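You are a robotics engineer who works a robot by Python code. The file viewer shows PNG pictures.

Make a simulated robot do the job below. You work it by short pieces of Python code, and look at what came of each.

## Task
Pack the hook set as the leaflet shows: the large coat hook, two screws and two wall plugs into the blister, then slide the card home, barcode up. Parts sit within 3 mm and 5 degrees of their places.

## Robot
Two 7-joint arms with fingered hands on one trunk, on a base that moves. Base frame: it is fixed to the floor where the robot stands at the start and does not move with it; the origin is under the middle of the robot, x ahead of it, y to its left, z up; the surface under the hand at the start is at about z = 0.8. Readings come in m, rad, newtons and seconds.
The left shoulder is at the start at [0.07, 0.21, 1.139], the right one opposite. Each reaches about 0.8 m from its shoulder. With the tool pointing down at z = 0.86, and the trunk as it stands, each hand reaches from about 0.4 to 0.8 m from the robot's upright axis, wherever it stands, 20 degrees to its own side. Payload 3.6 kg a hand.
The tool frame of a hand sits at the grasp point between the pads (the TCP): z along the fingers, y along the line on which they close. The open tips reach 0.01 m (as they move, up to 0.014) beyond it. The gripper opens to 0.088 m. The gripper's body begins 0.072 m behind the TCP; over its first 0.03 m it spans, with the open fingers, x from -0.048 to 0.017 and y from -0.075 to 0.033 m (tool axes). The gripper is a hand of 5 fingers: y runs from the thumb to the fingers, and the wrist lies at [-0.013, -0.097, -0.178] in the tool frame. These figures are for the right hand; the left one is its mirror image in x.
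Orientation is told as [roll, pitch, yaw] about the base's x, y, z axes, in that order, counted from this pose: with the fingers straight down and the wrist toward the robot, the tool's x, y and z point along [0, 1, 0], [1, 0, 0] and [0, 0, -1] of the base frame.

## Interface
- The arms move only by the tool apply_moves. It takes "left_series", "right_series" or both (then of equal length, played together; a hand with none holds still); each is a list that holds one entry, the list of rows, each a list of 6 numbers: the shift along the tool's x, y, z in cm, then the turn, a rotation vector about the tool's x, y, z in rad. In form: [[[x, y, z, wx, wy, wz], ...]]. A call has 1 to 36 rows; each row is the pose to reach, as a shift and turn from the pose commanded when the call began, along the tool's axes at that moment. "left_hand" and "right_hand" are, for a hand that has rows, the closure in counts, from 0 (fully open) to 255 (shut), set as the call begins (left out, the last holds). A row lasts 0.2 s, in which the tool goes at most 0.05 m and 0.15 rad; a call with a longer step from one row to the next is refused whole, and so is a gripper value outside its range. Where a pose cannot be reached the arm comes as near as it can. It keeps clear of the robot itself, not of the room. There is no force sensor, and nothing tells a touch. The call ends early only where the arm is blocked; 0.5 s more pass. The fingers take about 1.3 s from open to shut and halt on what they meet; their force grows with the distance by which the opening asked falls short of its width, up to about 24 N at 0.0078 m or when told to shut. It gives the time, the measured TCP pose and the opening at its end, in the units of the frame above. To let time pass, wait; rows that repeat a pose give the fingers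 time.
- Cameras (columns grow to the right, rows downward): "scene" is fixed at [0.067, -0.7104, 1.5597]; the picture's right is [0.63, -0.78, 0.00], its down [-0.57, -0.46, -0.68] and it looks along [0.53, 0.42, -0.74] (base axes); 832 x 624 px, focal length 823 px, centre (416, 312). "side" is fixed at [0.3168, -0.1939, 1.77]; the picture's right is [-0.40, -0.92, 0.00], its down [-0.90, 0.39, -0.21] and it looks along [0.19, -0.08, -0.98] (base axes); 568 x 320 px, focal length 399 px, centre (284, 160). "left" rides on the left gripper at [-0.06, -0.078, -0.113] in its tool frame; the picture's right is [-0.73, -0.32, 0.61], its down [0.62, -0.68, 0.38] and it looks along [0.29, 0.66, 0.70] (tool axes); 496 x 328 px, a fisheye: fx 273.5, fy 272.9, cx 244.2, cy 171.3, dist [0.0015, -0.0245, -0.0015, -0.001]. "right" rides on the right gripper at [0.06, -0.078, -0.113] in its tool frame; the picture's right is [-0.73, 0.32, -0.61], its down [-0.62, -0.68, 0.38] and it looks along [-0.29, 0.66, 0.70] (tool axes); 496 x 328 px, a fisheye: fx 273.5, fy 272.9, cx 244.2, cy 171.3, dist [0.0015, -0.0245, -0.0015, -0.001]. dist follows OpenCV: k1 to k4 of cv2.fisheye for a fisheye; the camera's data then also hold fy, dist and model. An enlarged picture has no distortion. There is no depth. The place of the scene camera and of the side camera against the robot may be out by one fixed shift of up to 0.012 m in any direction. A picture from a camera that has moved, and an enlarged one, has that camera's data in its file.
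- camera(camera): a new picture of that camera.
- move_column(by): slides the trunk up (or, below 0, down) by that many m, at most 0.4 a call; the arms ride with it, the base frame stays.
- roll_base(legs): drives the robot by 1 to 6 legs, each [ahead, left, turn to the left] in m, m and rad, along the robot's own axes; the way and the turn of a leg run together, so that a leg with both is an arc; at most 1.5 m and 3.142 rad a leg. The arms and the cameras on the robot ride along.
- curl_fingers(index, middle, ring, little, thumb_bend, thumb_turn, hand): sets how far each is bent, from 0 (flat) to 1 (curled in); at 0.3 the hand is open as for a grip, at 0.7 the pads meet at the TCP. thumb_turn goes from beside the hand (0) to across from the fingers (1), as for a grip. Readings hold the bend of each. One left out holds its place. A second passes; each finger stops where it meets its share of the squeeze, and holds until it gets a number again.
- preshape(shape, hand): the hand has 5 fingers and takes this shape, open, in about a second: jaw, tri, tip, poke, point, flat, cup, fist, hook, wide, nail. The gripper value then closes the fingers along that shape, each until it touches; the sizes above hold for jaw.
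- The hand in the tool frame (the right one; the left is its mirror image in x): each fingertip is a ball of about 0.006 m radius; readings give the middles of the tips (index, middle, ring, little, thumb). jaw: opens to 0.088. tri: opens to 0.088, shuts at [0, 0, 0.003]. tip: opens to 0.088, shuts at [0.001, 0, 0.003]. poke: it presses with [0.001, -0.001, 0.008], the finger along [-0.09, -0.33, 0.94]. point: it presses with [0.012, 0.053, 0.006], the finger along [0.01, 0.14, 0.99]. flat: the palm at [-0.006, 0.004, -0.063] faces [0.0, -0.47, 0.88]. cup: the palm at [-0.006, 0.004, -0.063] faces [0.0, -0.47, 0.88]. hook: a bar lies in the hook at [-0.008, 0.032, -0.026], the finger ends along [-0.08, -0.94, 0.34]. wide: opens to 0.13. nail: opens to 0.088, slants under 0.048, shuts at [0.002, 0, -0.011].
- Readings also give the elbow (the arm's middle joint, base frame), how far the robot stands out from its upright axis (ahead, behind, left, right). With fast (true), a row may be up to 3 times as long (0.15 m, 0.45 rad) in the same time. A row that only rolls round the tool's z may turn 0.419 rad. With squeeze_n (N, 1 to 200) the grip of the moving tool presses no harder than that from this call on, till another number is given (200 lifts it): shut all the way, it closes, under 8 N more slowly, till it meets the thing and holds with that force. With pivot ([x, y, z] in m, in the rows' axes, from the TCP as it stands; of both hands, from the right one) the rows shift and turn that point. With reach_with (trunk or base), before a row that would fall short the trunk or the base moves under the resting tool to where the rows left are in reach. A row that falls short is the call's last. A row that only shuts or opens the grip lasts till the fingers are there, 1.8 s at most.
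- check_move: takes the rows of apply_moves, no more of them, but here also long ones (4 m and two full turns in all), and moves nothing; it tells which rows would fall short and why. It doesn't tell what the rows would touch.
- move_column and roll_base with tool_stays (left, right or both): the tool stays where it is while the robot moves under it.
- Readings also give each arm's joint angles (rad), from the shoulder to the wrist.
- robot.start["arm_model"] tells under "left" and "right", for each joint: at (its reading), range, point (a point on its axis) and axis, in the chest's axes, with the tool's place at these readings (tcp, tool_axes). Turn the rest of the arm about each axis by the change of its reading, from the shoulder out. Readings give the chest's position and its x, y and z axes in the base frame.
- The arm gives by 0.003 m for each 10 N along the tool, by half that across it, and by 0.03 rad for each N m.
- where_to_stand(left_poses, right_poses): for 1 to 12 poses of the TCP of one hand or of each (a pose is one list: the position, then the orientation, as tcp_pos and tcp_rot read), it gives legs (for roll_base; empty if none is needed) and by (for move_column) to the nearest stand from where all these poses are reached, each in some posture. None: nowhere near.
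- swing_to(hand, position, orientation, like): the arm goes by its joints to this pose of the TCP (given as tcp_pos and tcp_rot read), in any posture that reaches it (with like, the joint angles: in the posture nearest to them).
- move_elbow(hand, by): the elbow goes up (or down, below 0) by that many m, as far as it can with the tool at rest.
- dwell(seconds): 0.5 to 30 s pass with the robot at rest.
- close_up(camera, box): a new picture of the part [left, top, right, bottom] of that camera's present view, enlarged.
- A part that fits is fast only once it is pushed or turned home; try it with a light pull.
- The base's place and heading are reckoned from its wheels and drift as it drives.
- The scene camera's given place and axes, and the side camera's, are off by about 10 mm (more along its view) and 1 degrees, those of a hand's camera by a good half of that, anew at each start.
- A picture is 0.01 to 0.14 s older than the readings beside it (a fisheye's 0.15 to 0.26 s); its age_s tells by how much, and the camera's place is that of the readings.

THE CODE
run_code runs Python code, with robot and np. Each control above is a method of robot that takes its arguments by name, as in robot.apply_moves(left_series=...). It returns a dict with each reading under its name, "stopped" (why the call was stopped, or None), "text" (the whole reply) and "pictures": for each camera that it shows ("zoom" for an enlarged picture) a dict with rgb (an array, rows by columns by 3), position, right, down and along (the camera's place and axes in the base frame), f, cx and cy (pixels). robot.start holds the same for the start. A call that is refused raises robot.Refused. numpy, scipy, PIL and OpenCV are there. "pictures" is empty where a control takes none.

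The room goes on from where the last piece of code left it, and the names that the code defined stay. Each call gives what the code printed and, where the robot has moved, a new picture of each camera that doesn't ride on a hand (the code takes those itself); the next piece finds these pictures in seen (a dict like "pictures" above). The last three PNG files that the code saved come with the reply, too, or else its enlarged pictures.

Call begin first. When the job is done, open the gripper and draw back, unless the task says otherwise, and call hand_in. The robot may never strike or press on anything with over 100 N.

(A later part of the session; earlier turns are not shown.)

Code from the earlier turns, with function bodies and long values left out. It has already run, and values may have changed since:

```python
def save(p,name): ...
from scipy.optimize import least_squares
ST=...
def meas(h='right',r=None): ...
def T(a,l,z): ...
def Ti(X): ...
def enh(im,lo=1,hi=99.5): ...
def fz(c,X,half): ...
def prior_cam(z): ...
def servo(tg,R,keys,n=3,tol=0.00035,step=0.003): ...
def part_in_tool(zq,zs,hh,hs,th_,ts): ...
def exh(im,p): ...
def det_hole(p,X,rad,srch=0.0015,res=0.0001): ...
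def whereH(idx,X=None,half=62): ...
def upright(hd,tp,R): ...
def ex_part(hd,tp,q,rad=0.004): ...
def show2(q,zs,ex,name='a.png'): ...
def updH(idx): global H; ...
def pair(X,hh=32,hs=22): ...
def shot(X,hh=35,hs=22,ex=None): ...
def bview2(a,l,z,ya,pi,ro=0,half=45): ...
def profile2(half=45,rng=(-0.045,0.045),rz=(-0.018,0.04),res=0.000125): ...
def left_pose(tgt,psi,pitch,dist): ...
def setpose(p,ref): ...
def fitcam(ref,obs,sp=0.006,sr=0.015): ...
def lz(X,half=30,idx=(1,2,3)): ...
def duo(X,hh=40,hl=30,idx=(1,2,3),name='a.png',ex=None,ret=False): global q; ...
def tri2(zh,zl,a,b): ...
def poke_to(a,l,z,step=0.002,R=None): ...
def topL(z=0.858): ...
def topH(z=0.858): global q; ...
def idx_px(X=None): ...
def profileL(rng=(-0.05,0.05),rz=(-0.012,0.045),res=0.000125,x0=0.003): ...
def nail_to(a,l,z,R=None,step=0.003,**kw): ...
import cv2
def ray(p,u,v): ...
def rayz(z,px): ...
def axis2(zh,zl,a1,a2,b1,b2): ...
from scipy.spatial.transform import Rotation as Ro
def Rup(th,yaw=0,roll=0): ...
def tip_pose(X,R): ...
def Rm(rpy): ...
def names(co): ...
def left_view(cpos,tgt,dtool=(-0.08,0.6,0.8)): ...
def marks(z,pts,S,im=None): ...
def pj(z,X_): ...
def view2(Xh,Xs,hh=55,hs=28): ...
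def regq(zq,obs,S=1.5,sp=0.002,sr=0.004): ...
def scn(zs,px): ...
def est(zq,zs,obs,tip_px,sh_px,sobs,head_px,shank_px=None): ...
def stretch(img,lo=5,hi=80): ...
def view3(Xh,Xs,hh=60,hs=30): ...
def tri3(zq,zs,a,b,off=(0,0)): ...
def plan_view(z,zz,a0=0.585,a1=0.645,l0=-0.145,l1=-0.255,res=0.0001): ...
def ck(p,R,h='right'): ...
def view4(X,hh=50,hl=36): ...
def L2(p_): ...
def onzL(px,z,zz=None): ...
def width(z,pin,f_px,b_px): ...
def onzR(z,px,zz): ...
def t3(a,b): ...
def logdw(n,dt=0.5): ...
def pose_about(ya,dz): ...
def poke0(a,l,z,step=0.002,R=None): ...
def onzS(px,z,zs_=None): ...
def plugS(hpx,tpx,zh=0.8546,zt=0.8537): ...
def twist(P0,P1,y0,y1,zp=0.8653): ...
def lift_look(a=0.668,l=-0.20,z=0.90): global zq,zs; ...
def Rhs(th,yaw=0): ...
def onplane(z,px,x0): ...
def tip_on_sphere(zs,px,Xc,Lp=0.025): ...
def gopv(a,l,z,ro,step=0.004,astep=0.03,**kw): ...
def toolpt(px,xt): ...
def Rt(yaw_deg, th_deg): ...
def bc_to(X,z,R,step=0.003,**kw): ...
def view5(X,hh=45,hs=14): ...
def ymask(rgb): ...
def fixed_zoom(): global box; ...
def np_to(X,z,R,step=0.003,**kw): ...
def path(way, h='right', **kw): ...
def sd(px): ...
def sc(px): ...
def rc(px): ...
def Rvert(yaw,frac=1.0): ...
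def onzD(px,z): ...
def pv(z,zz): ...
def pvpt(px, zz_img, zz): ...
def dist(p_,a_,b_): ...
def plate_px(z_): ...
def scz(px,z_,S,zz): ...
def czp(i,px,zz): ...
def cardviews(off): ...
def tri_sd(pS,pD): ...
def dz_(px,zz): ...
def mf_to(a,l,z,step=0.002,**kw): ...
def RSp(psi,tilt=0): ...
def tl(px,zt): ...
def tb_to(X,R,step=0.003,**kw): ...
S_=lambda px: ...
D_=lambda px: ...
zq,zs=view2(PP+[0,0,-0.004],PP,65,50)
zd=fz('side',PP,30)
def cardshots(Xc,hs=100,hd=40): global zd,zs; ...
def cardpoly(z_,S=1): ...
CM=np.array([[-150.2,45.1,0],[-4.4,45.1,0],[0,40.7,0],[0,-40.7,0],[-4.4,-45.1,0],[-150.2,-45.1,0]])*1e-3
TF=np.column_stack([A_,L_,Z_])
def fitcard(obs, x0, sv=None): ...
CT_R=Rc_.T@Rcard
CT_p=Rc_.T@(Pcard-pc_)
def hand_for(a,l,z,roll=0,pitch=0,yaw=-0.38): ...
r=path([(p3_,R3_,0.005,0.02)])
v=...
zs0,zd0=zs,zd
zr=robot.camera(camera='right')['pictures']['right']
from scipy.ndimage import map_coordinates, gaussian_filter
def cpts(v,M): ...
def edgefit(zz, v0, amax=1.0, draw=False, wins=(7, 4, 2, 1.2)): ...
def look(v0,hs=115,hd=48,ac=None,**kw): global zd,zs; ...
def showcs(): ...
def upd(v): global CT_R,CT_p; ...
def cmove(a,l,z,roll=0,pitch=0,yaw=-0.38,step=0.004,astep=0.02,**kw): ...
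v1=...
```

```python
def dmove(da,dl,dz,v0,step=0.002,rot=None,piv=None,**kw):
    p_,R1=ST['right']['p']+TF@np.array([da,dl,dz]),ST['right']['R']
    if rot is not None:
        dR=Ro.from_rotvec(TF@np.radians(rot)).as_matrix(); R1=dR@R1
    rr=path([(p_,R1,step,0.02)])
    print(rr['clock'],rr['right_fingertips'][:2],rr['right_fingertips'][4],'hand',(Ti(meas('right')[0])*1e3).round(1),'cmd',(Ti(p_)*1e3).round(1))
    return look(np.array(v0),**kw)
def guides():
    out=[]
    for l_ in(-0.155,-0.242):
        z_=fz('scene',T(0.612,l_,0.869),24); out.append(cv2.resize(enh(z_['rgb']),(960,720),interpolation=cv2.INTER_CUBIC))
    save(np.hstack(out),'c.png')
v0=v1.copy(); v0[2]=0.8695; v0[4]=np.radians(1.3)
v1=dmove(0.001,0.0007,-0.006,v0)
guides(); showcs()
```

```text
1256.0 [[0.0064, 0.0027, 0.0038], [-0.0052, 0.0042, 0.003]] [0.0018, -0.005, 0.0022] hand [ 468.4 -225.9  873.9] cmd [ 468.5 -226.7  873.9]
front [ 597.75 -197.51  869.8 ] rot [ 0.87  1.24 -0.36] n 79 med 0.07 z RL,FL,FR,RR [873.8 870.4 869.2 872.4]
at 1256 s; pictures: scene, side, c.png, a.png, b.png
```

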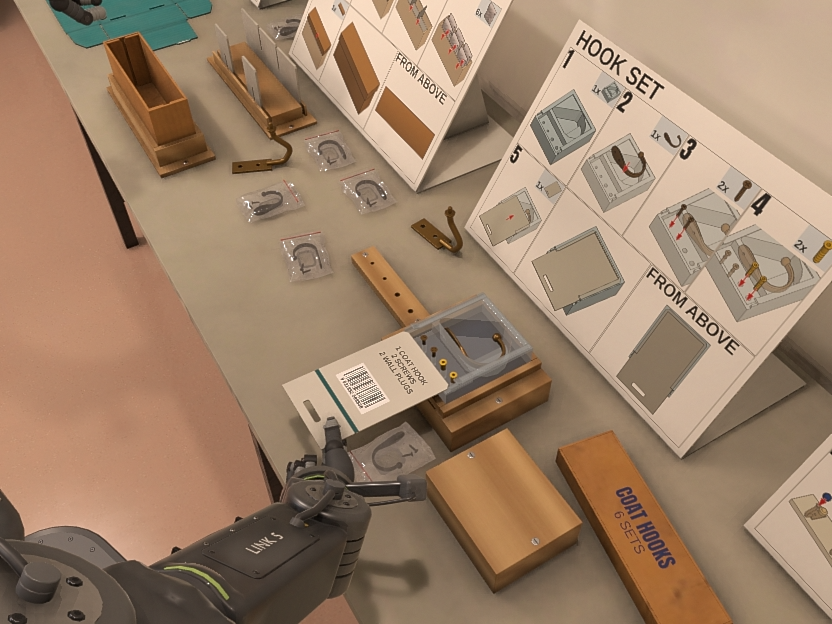

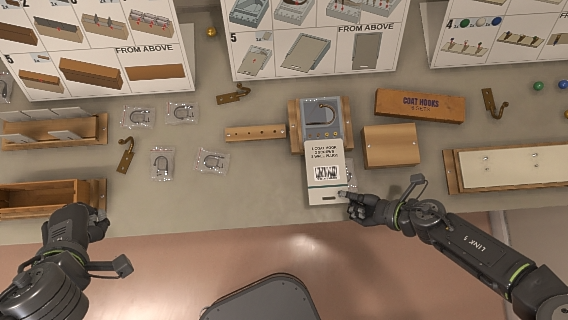

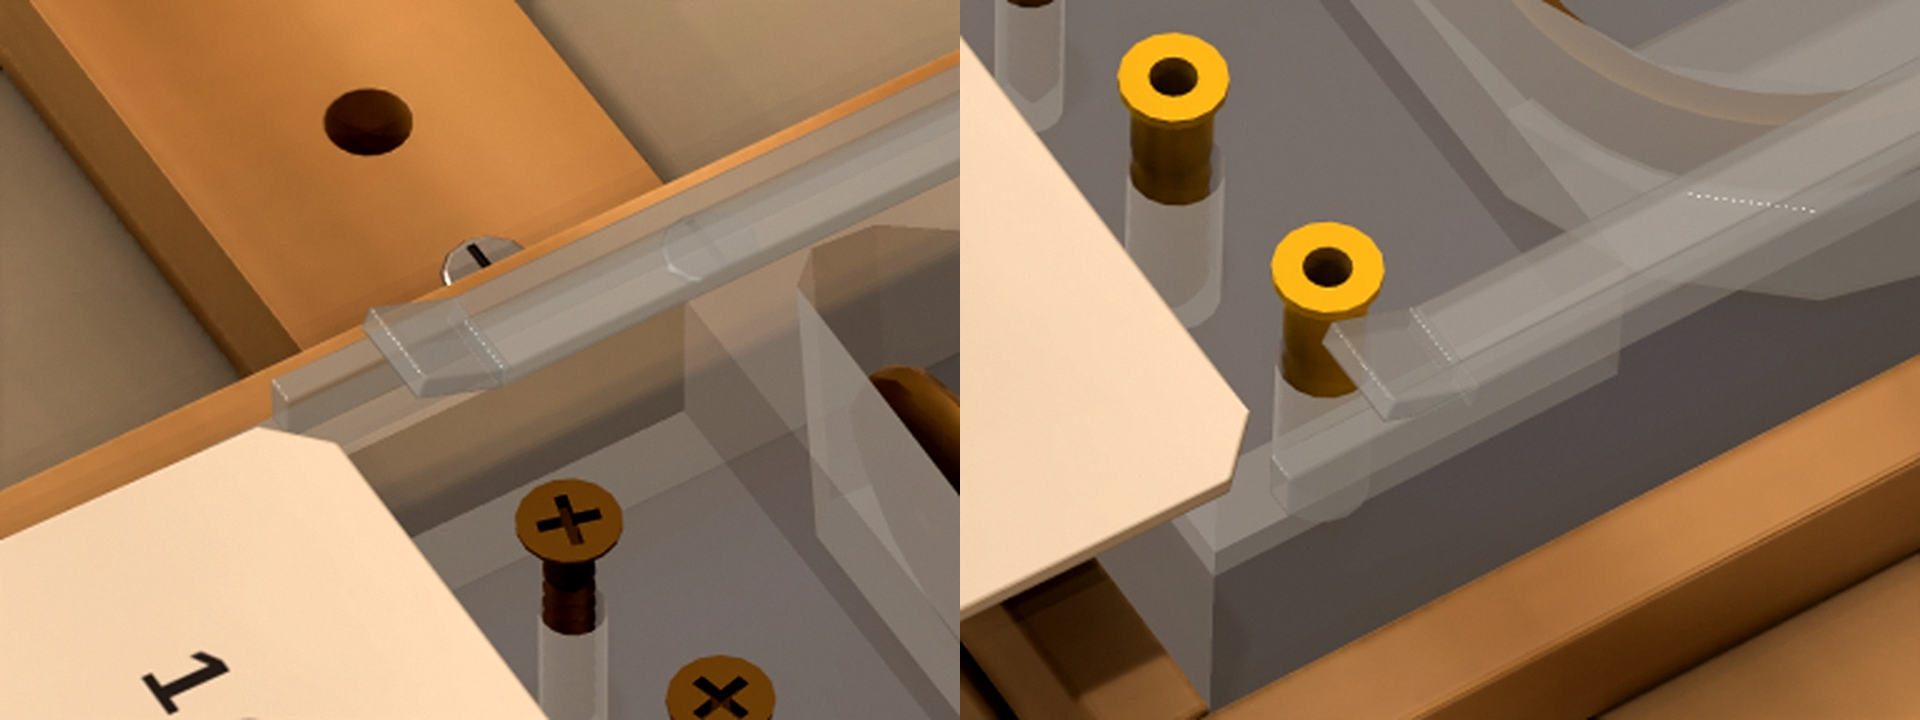

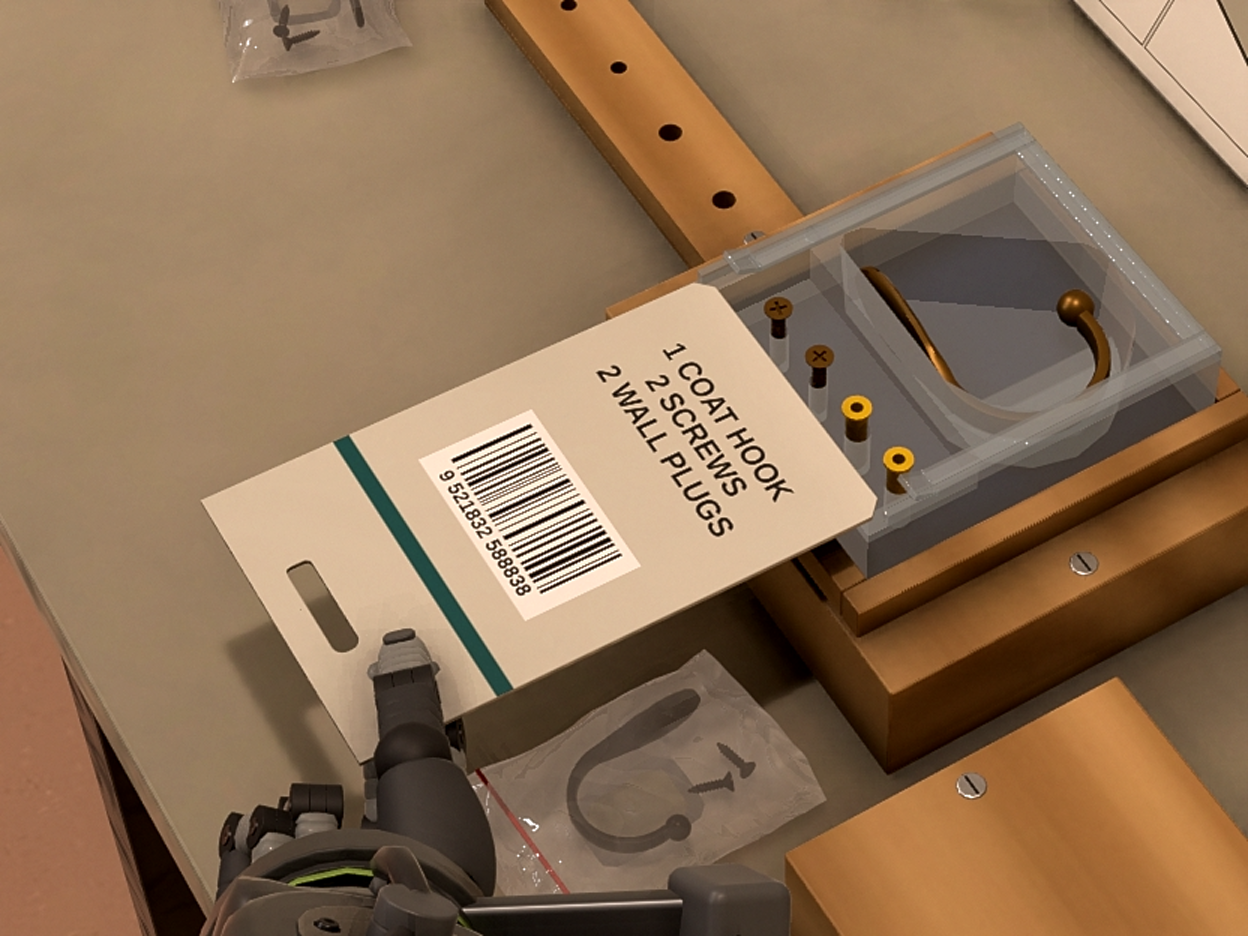

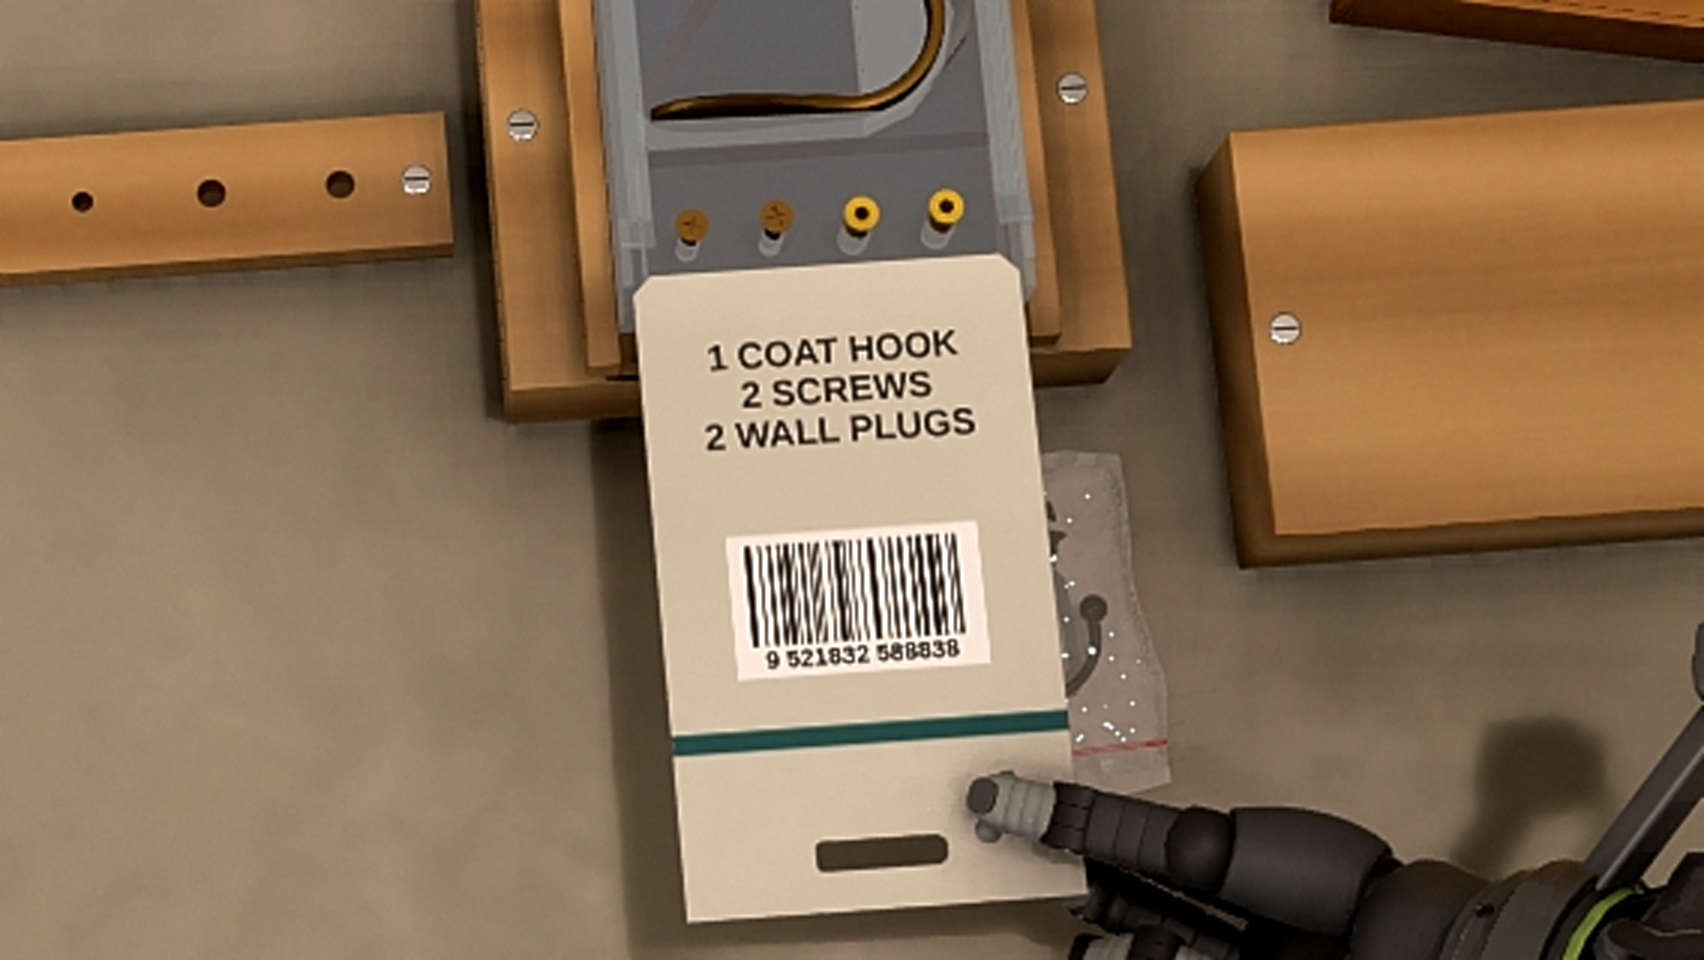

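```python
v0=v1.copy(); v0[0]+=0.007
v1=dmove(0.007,-0.0007,-0.001,v0,rot=[-1.0,0,0])
guides(); showcs()
```

```text
1257.3 [[0.0064, 0.0027, 0.0038], [-0.0052, 0.0042, 0.003]] [0.0, -0.0046, 0.0024] hand [ 473.1 -228.1  873.6] cmd [ 475.5 -227.4  872.9]
front [ 601.4  -196.44  870.3 ] rot [0.67 0.55 1.06] n 77 med 0.09 z RL,FL,FR,RR [872.3 870.8 869.8 871.2]
at 1257 s; pictures: scene, side, c.png, a.png, b.png
```

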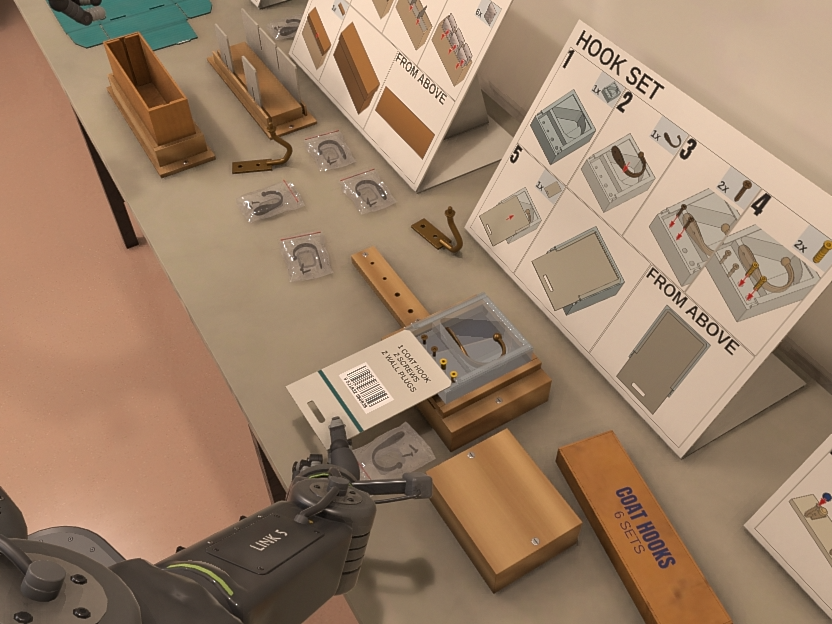

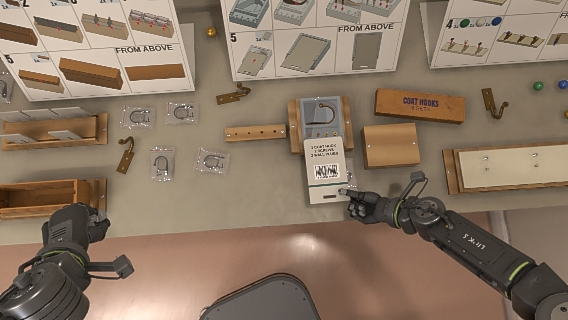

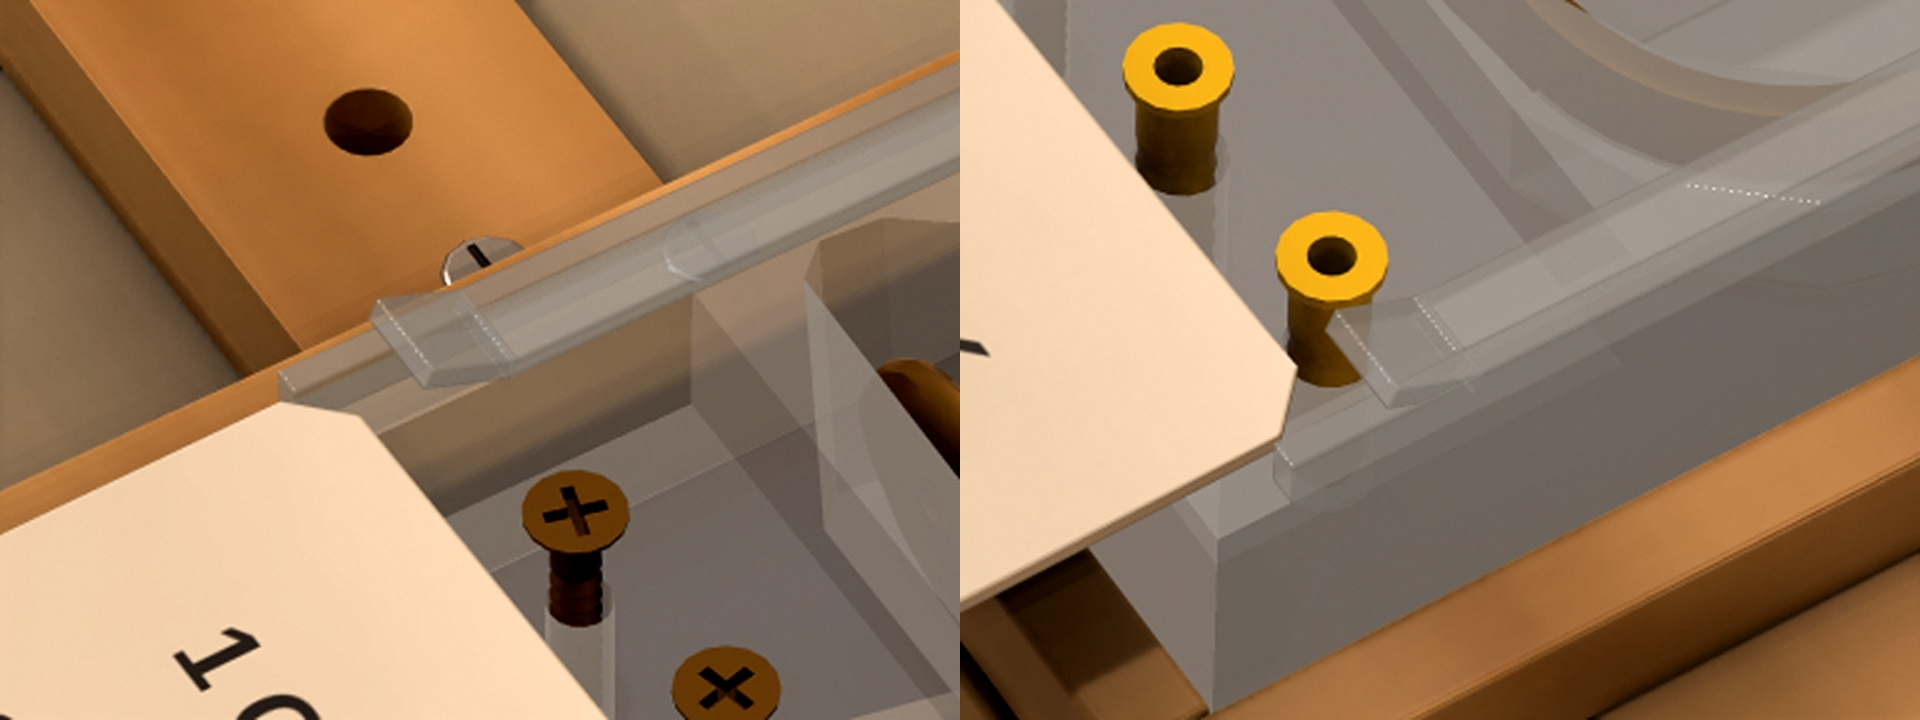

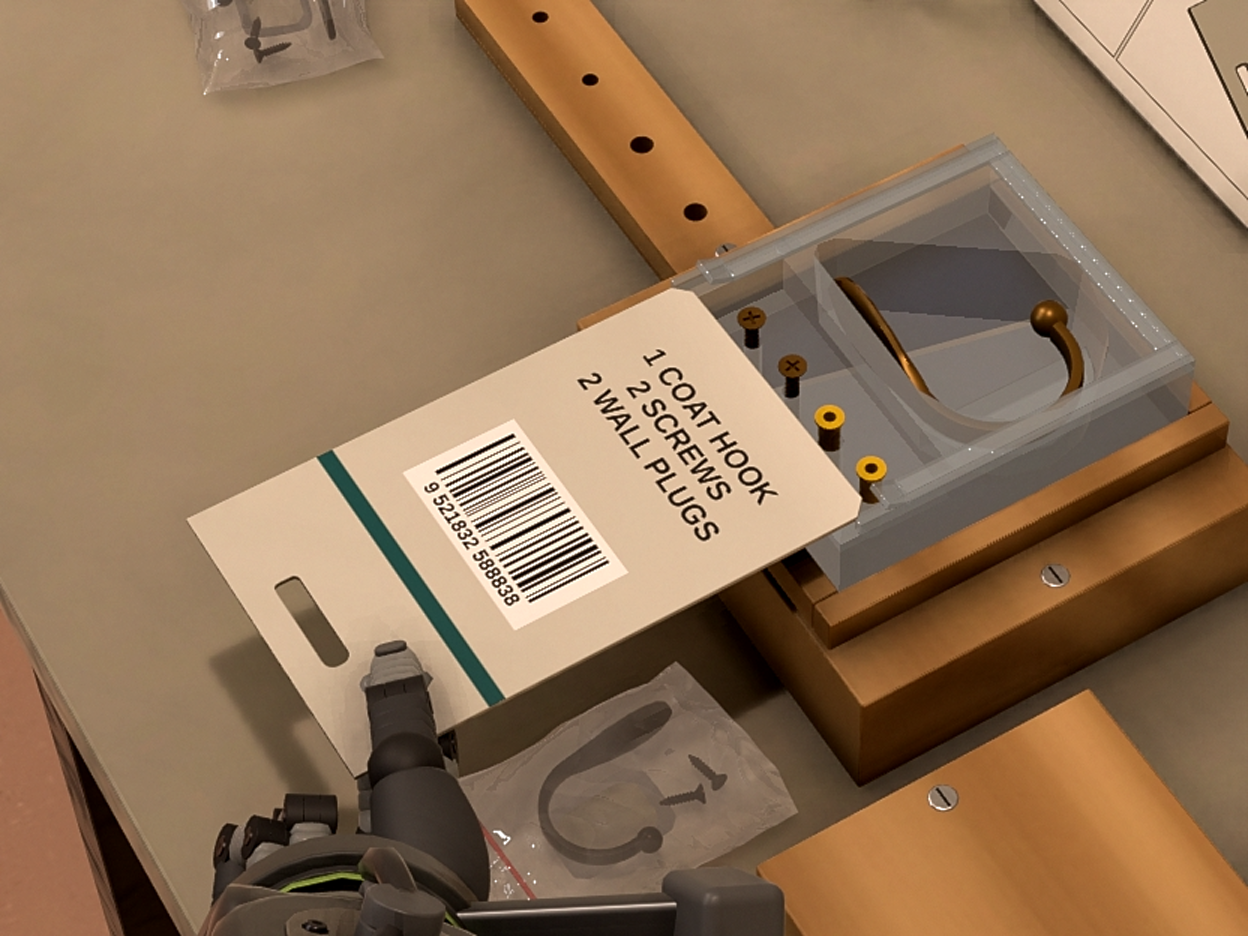

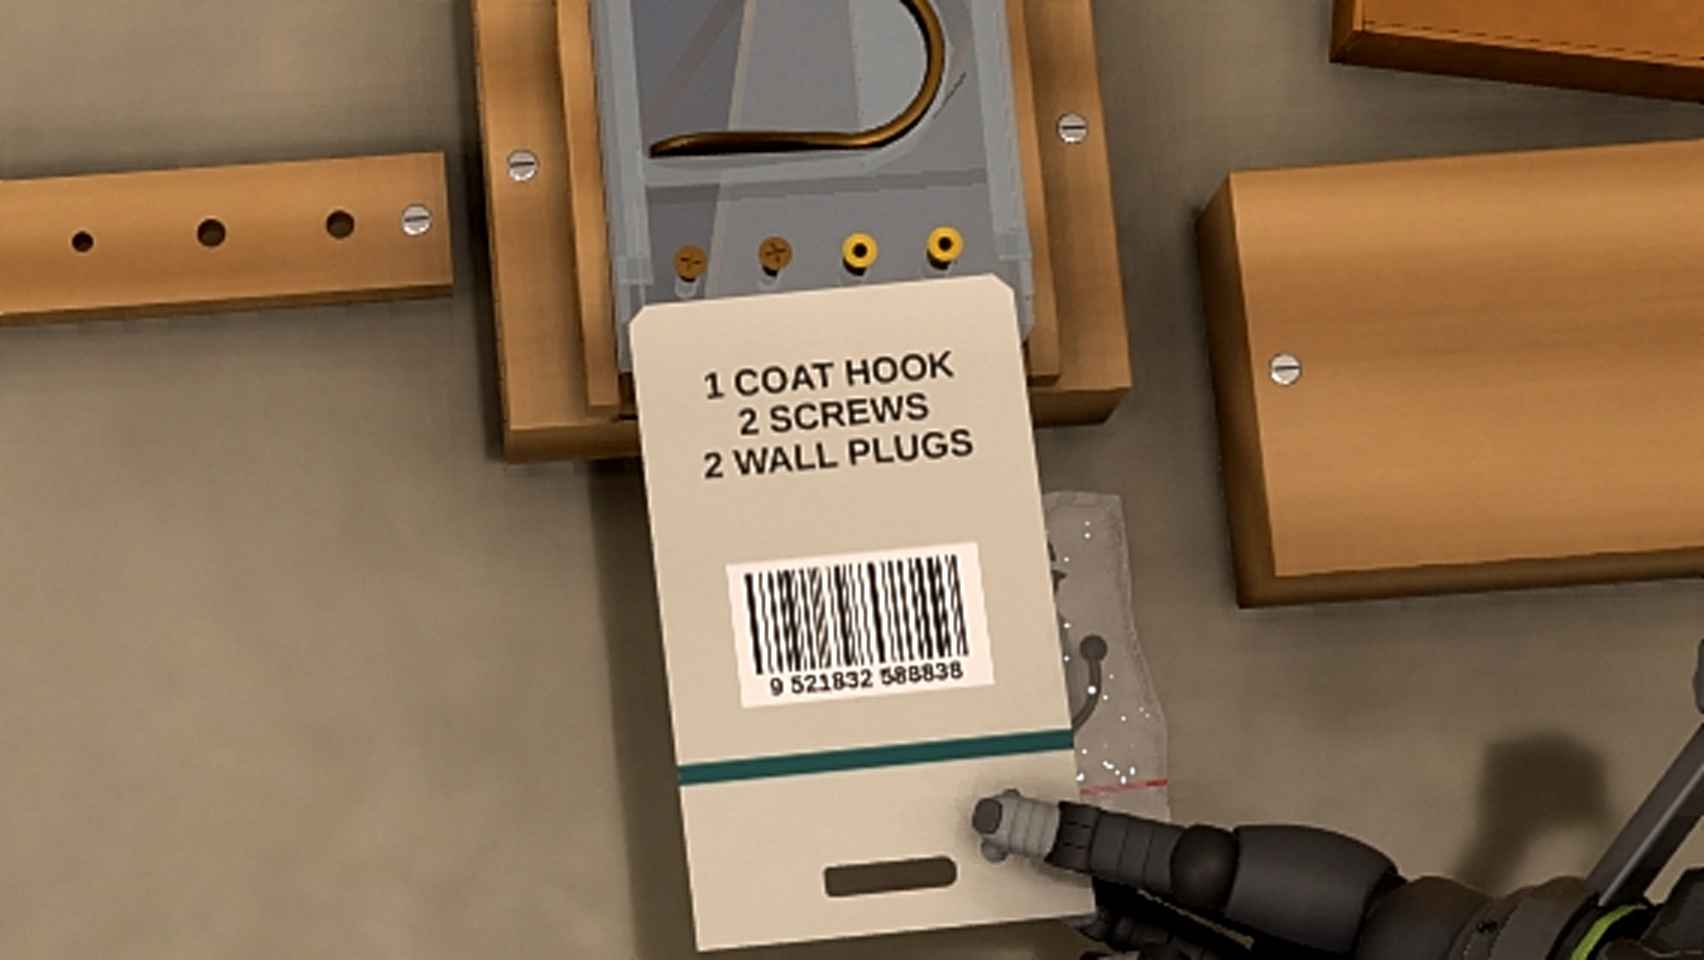

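```python
v0=v1.copy(); v0[0]-=0.003
v1=dmove(-0.005,0,0,v0)
guides(); showcs()
```

```text
1258.5 [[0.008, 0.0034, 0.003], [-0.0052, 0.0042, 0.003]] [0.0011, -0.0051, 0.002] hand [ 471.2 -227.1  873.1] cmd [ 470.5 -227.4  872.9]
front [ 600.34 -196.44  869.64] rot [0.56 0.92 0.55] n 79 med 0.09 z RL,FL,FR,RR [872.5 870.  869.2 871.6]
at 1259 s; pictures: scene, side, c.png, a.png, b.png
```

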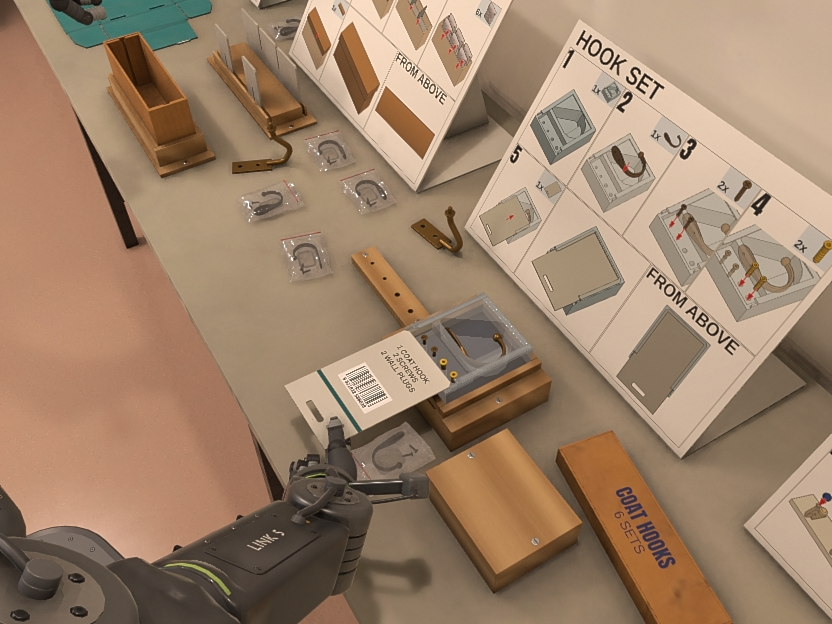

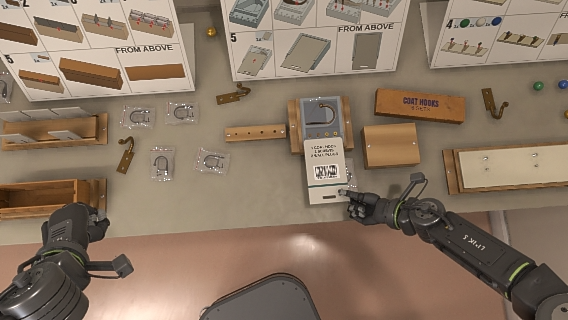

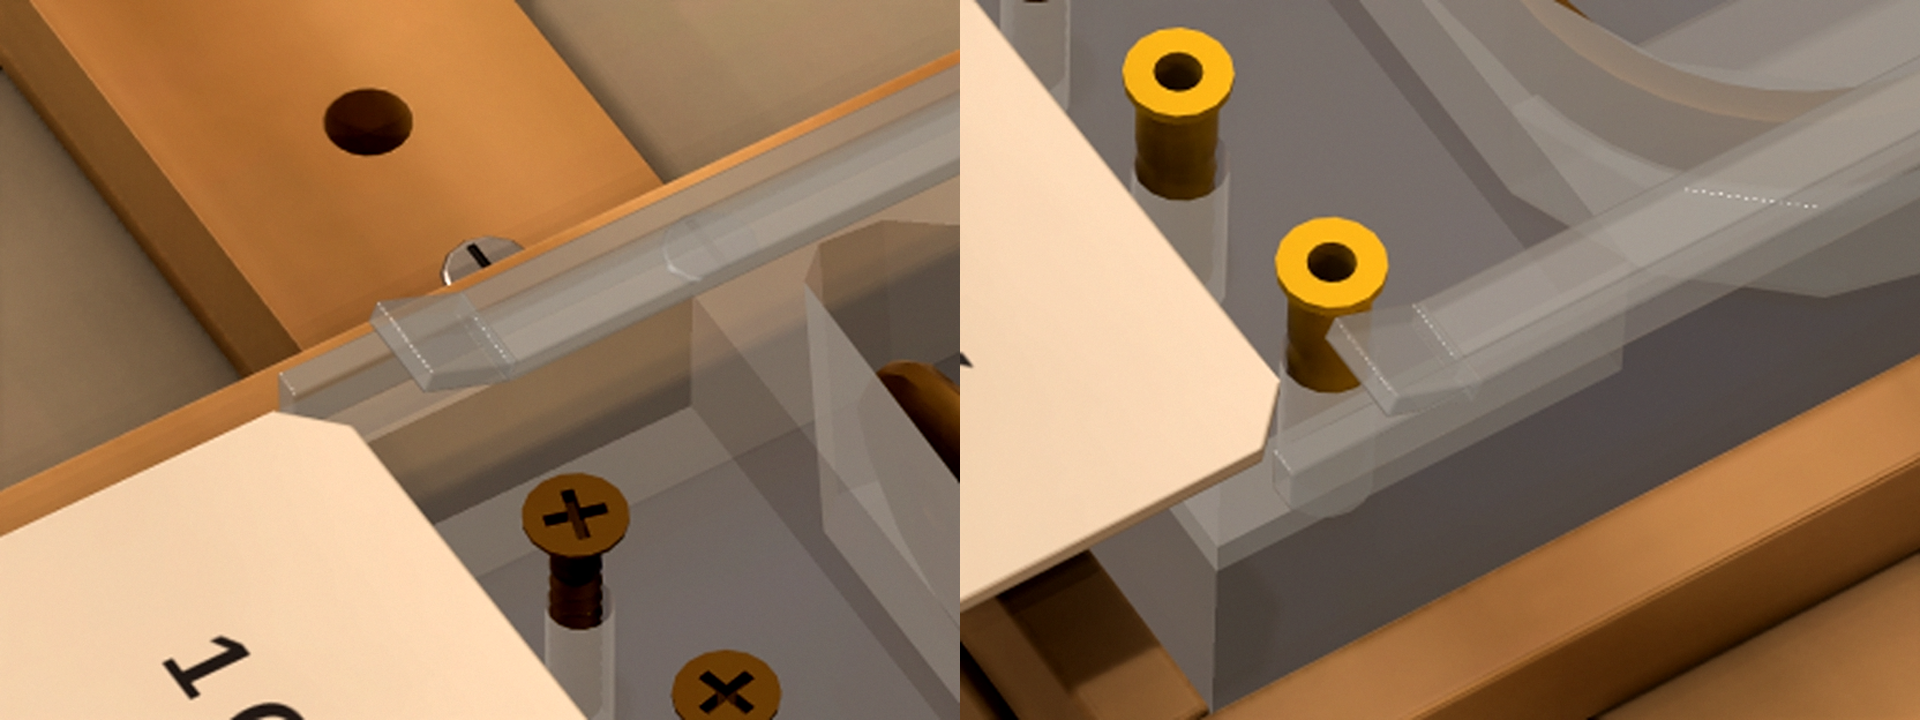

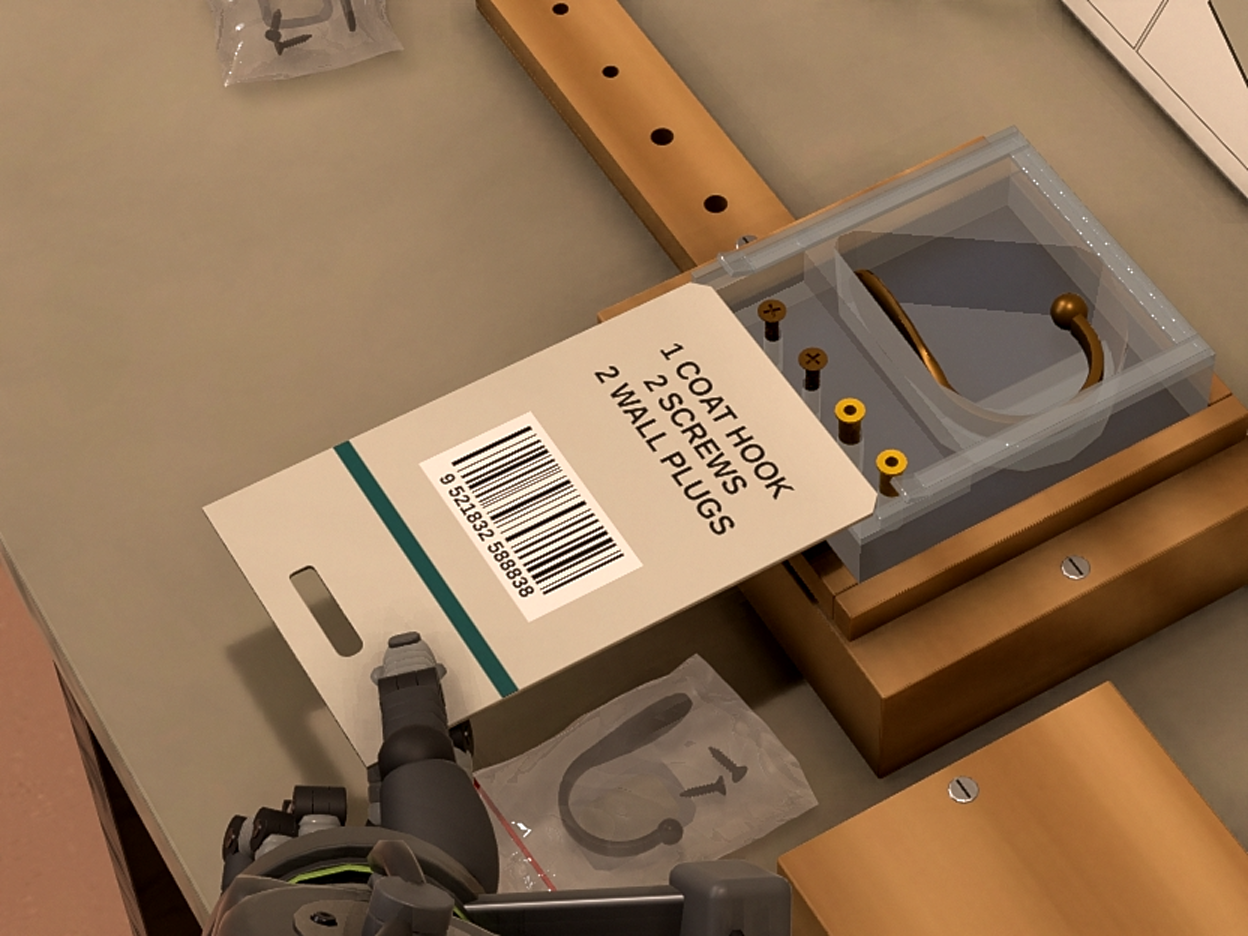

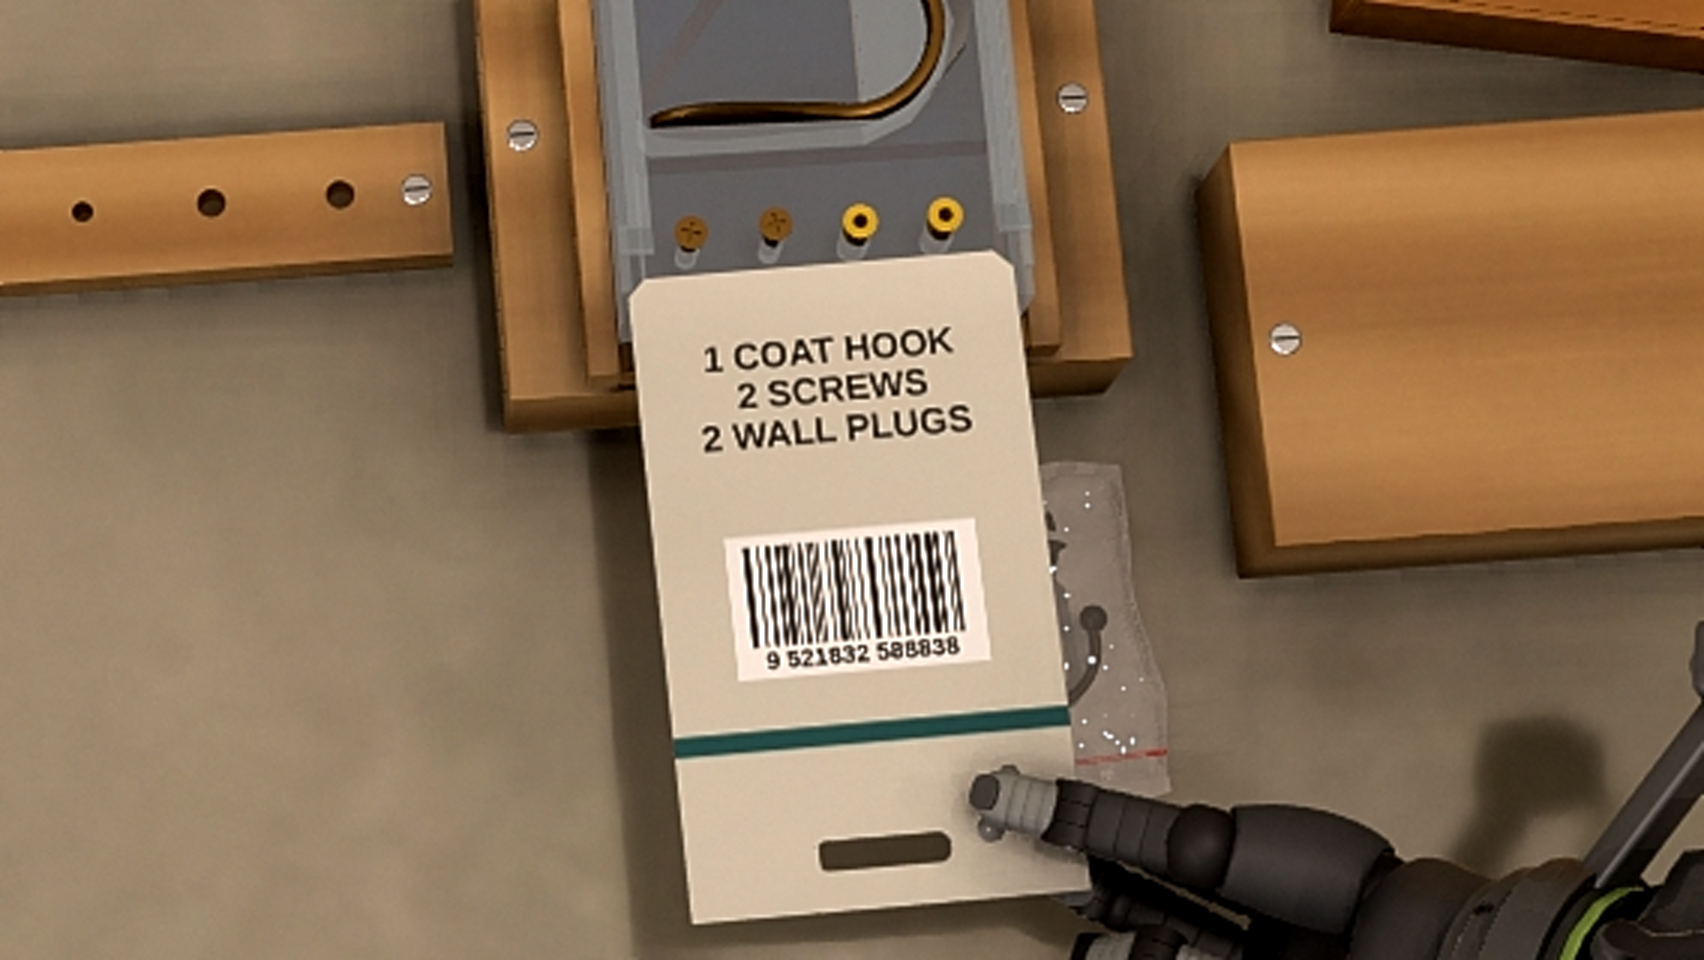

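```python
def guides(ac=0.612):
    global GZ
    out=[];GZ=[]
    for l_ in(-0.155,-0.242):
        z_=fz('scene',T(ac,l_,0.869),24); GZ.append(z_); out.append(cv2.resize(enh(z_['rgb']),(960,720),interpolation=cv2.INTER_CUBIC))
    save(np.hstack(out),'c.png')
v0=v1.copy(); v0[1]-=0.0015
v1=dmove(-0.0005,0.0003,-0.001,v0,rot=[-0.4,0,-0.9])
guides(); showcs()
```

```text
1259.3 [[0.008, 0.0034, 0.003], [-0.0062, 0.004, 0.0033]] [0.0002, -0.0046, 0.0021] hand [ 470.9 -228.   872.6] cmd [ 470.  -227.1  871.9]
front [ 599.74 -197.31  870.91] rot [ 2.18 -0.01  0.28] n 79 med 0.1 z RL,FL,FR,RR [872.6 872.5 869.4 869.1]
at 1259 s; pictures: scene, side, c.png, a.png, b.png
```

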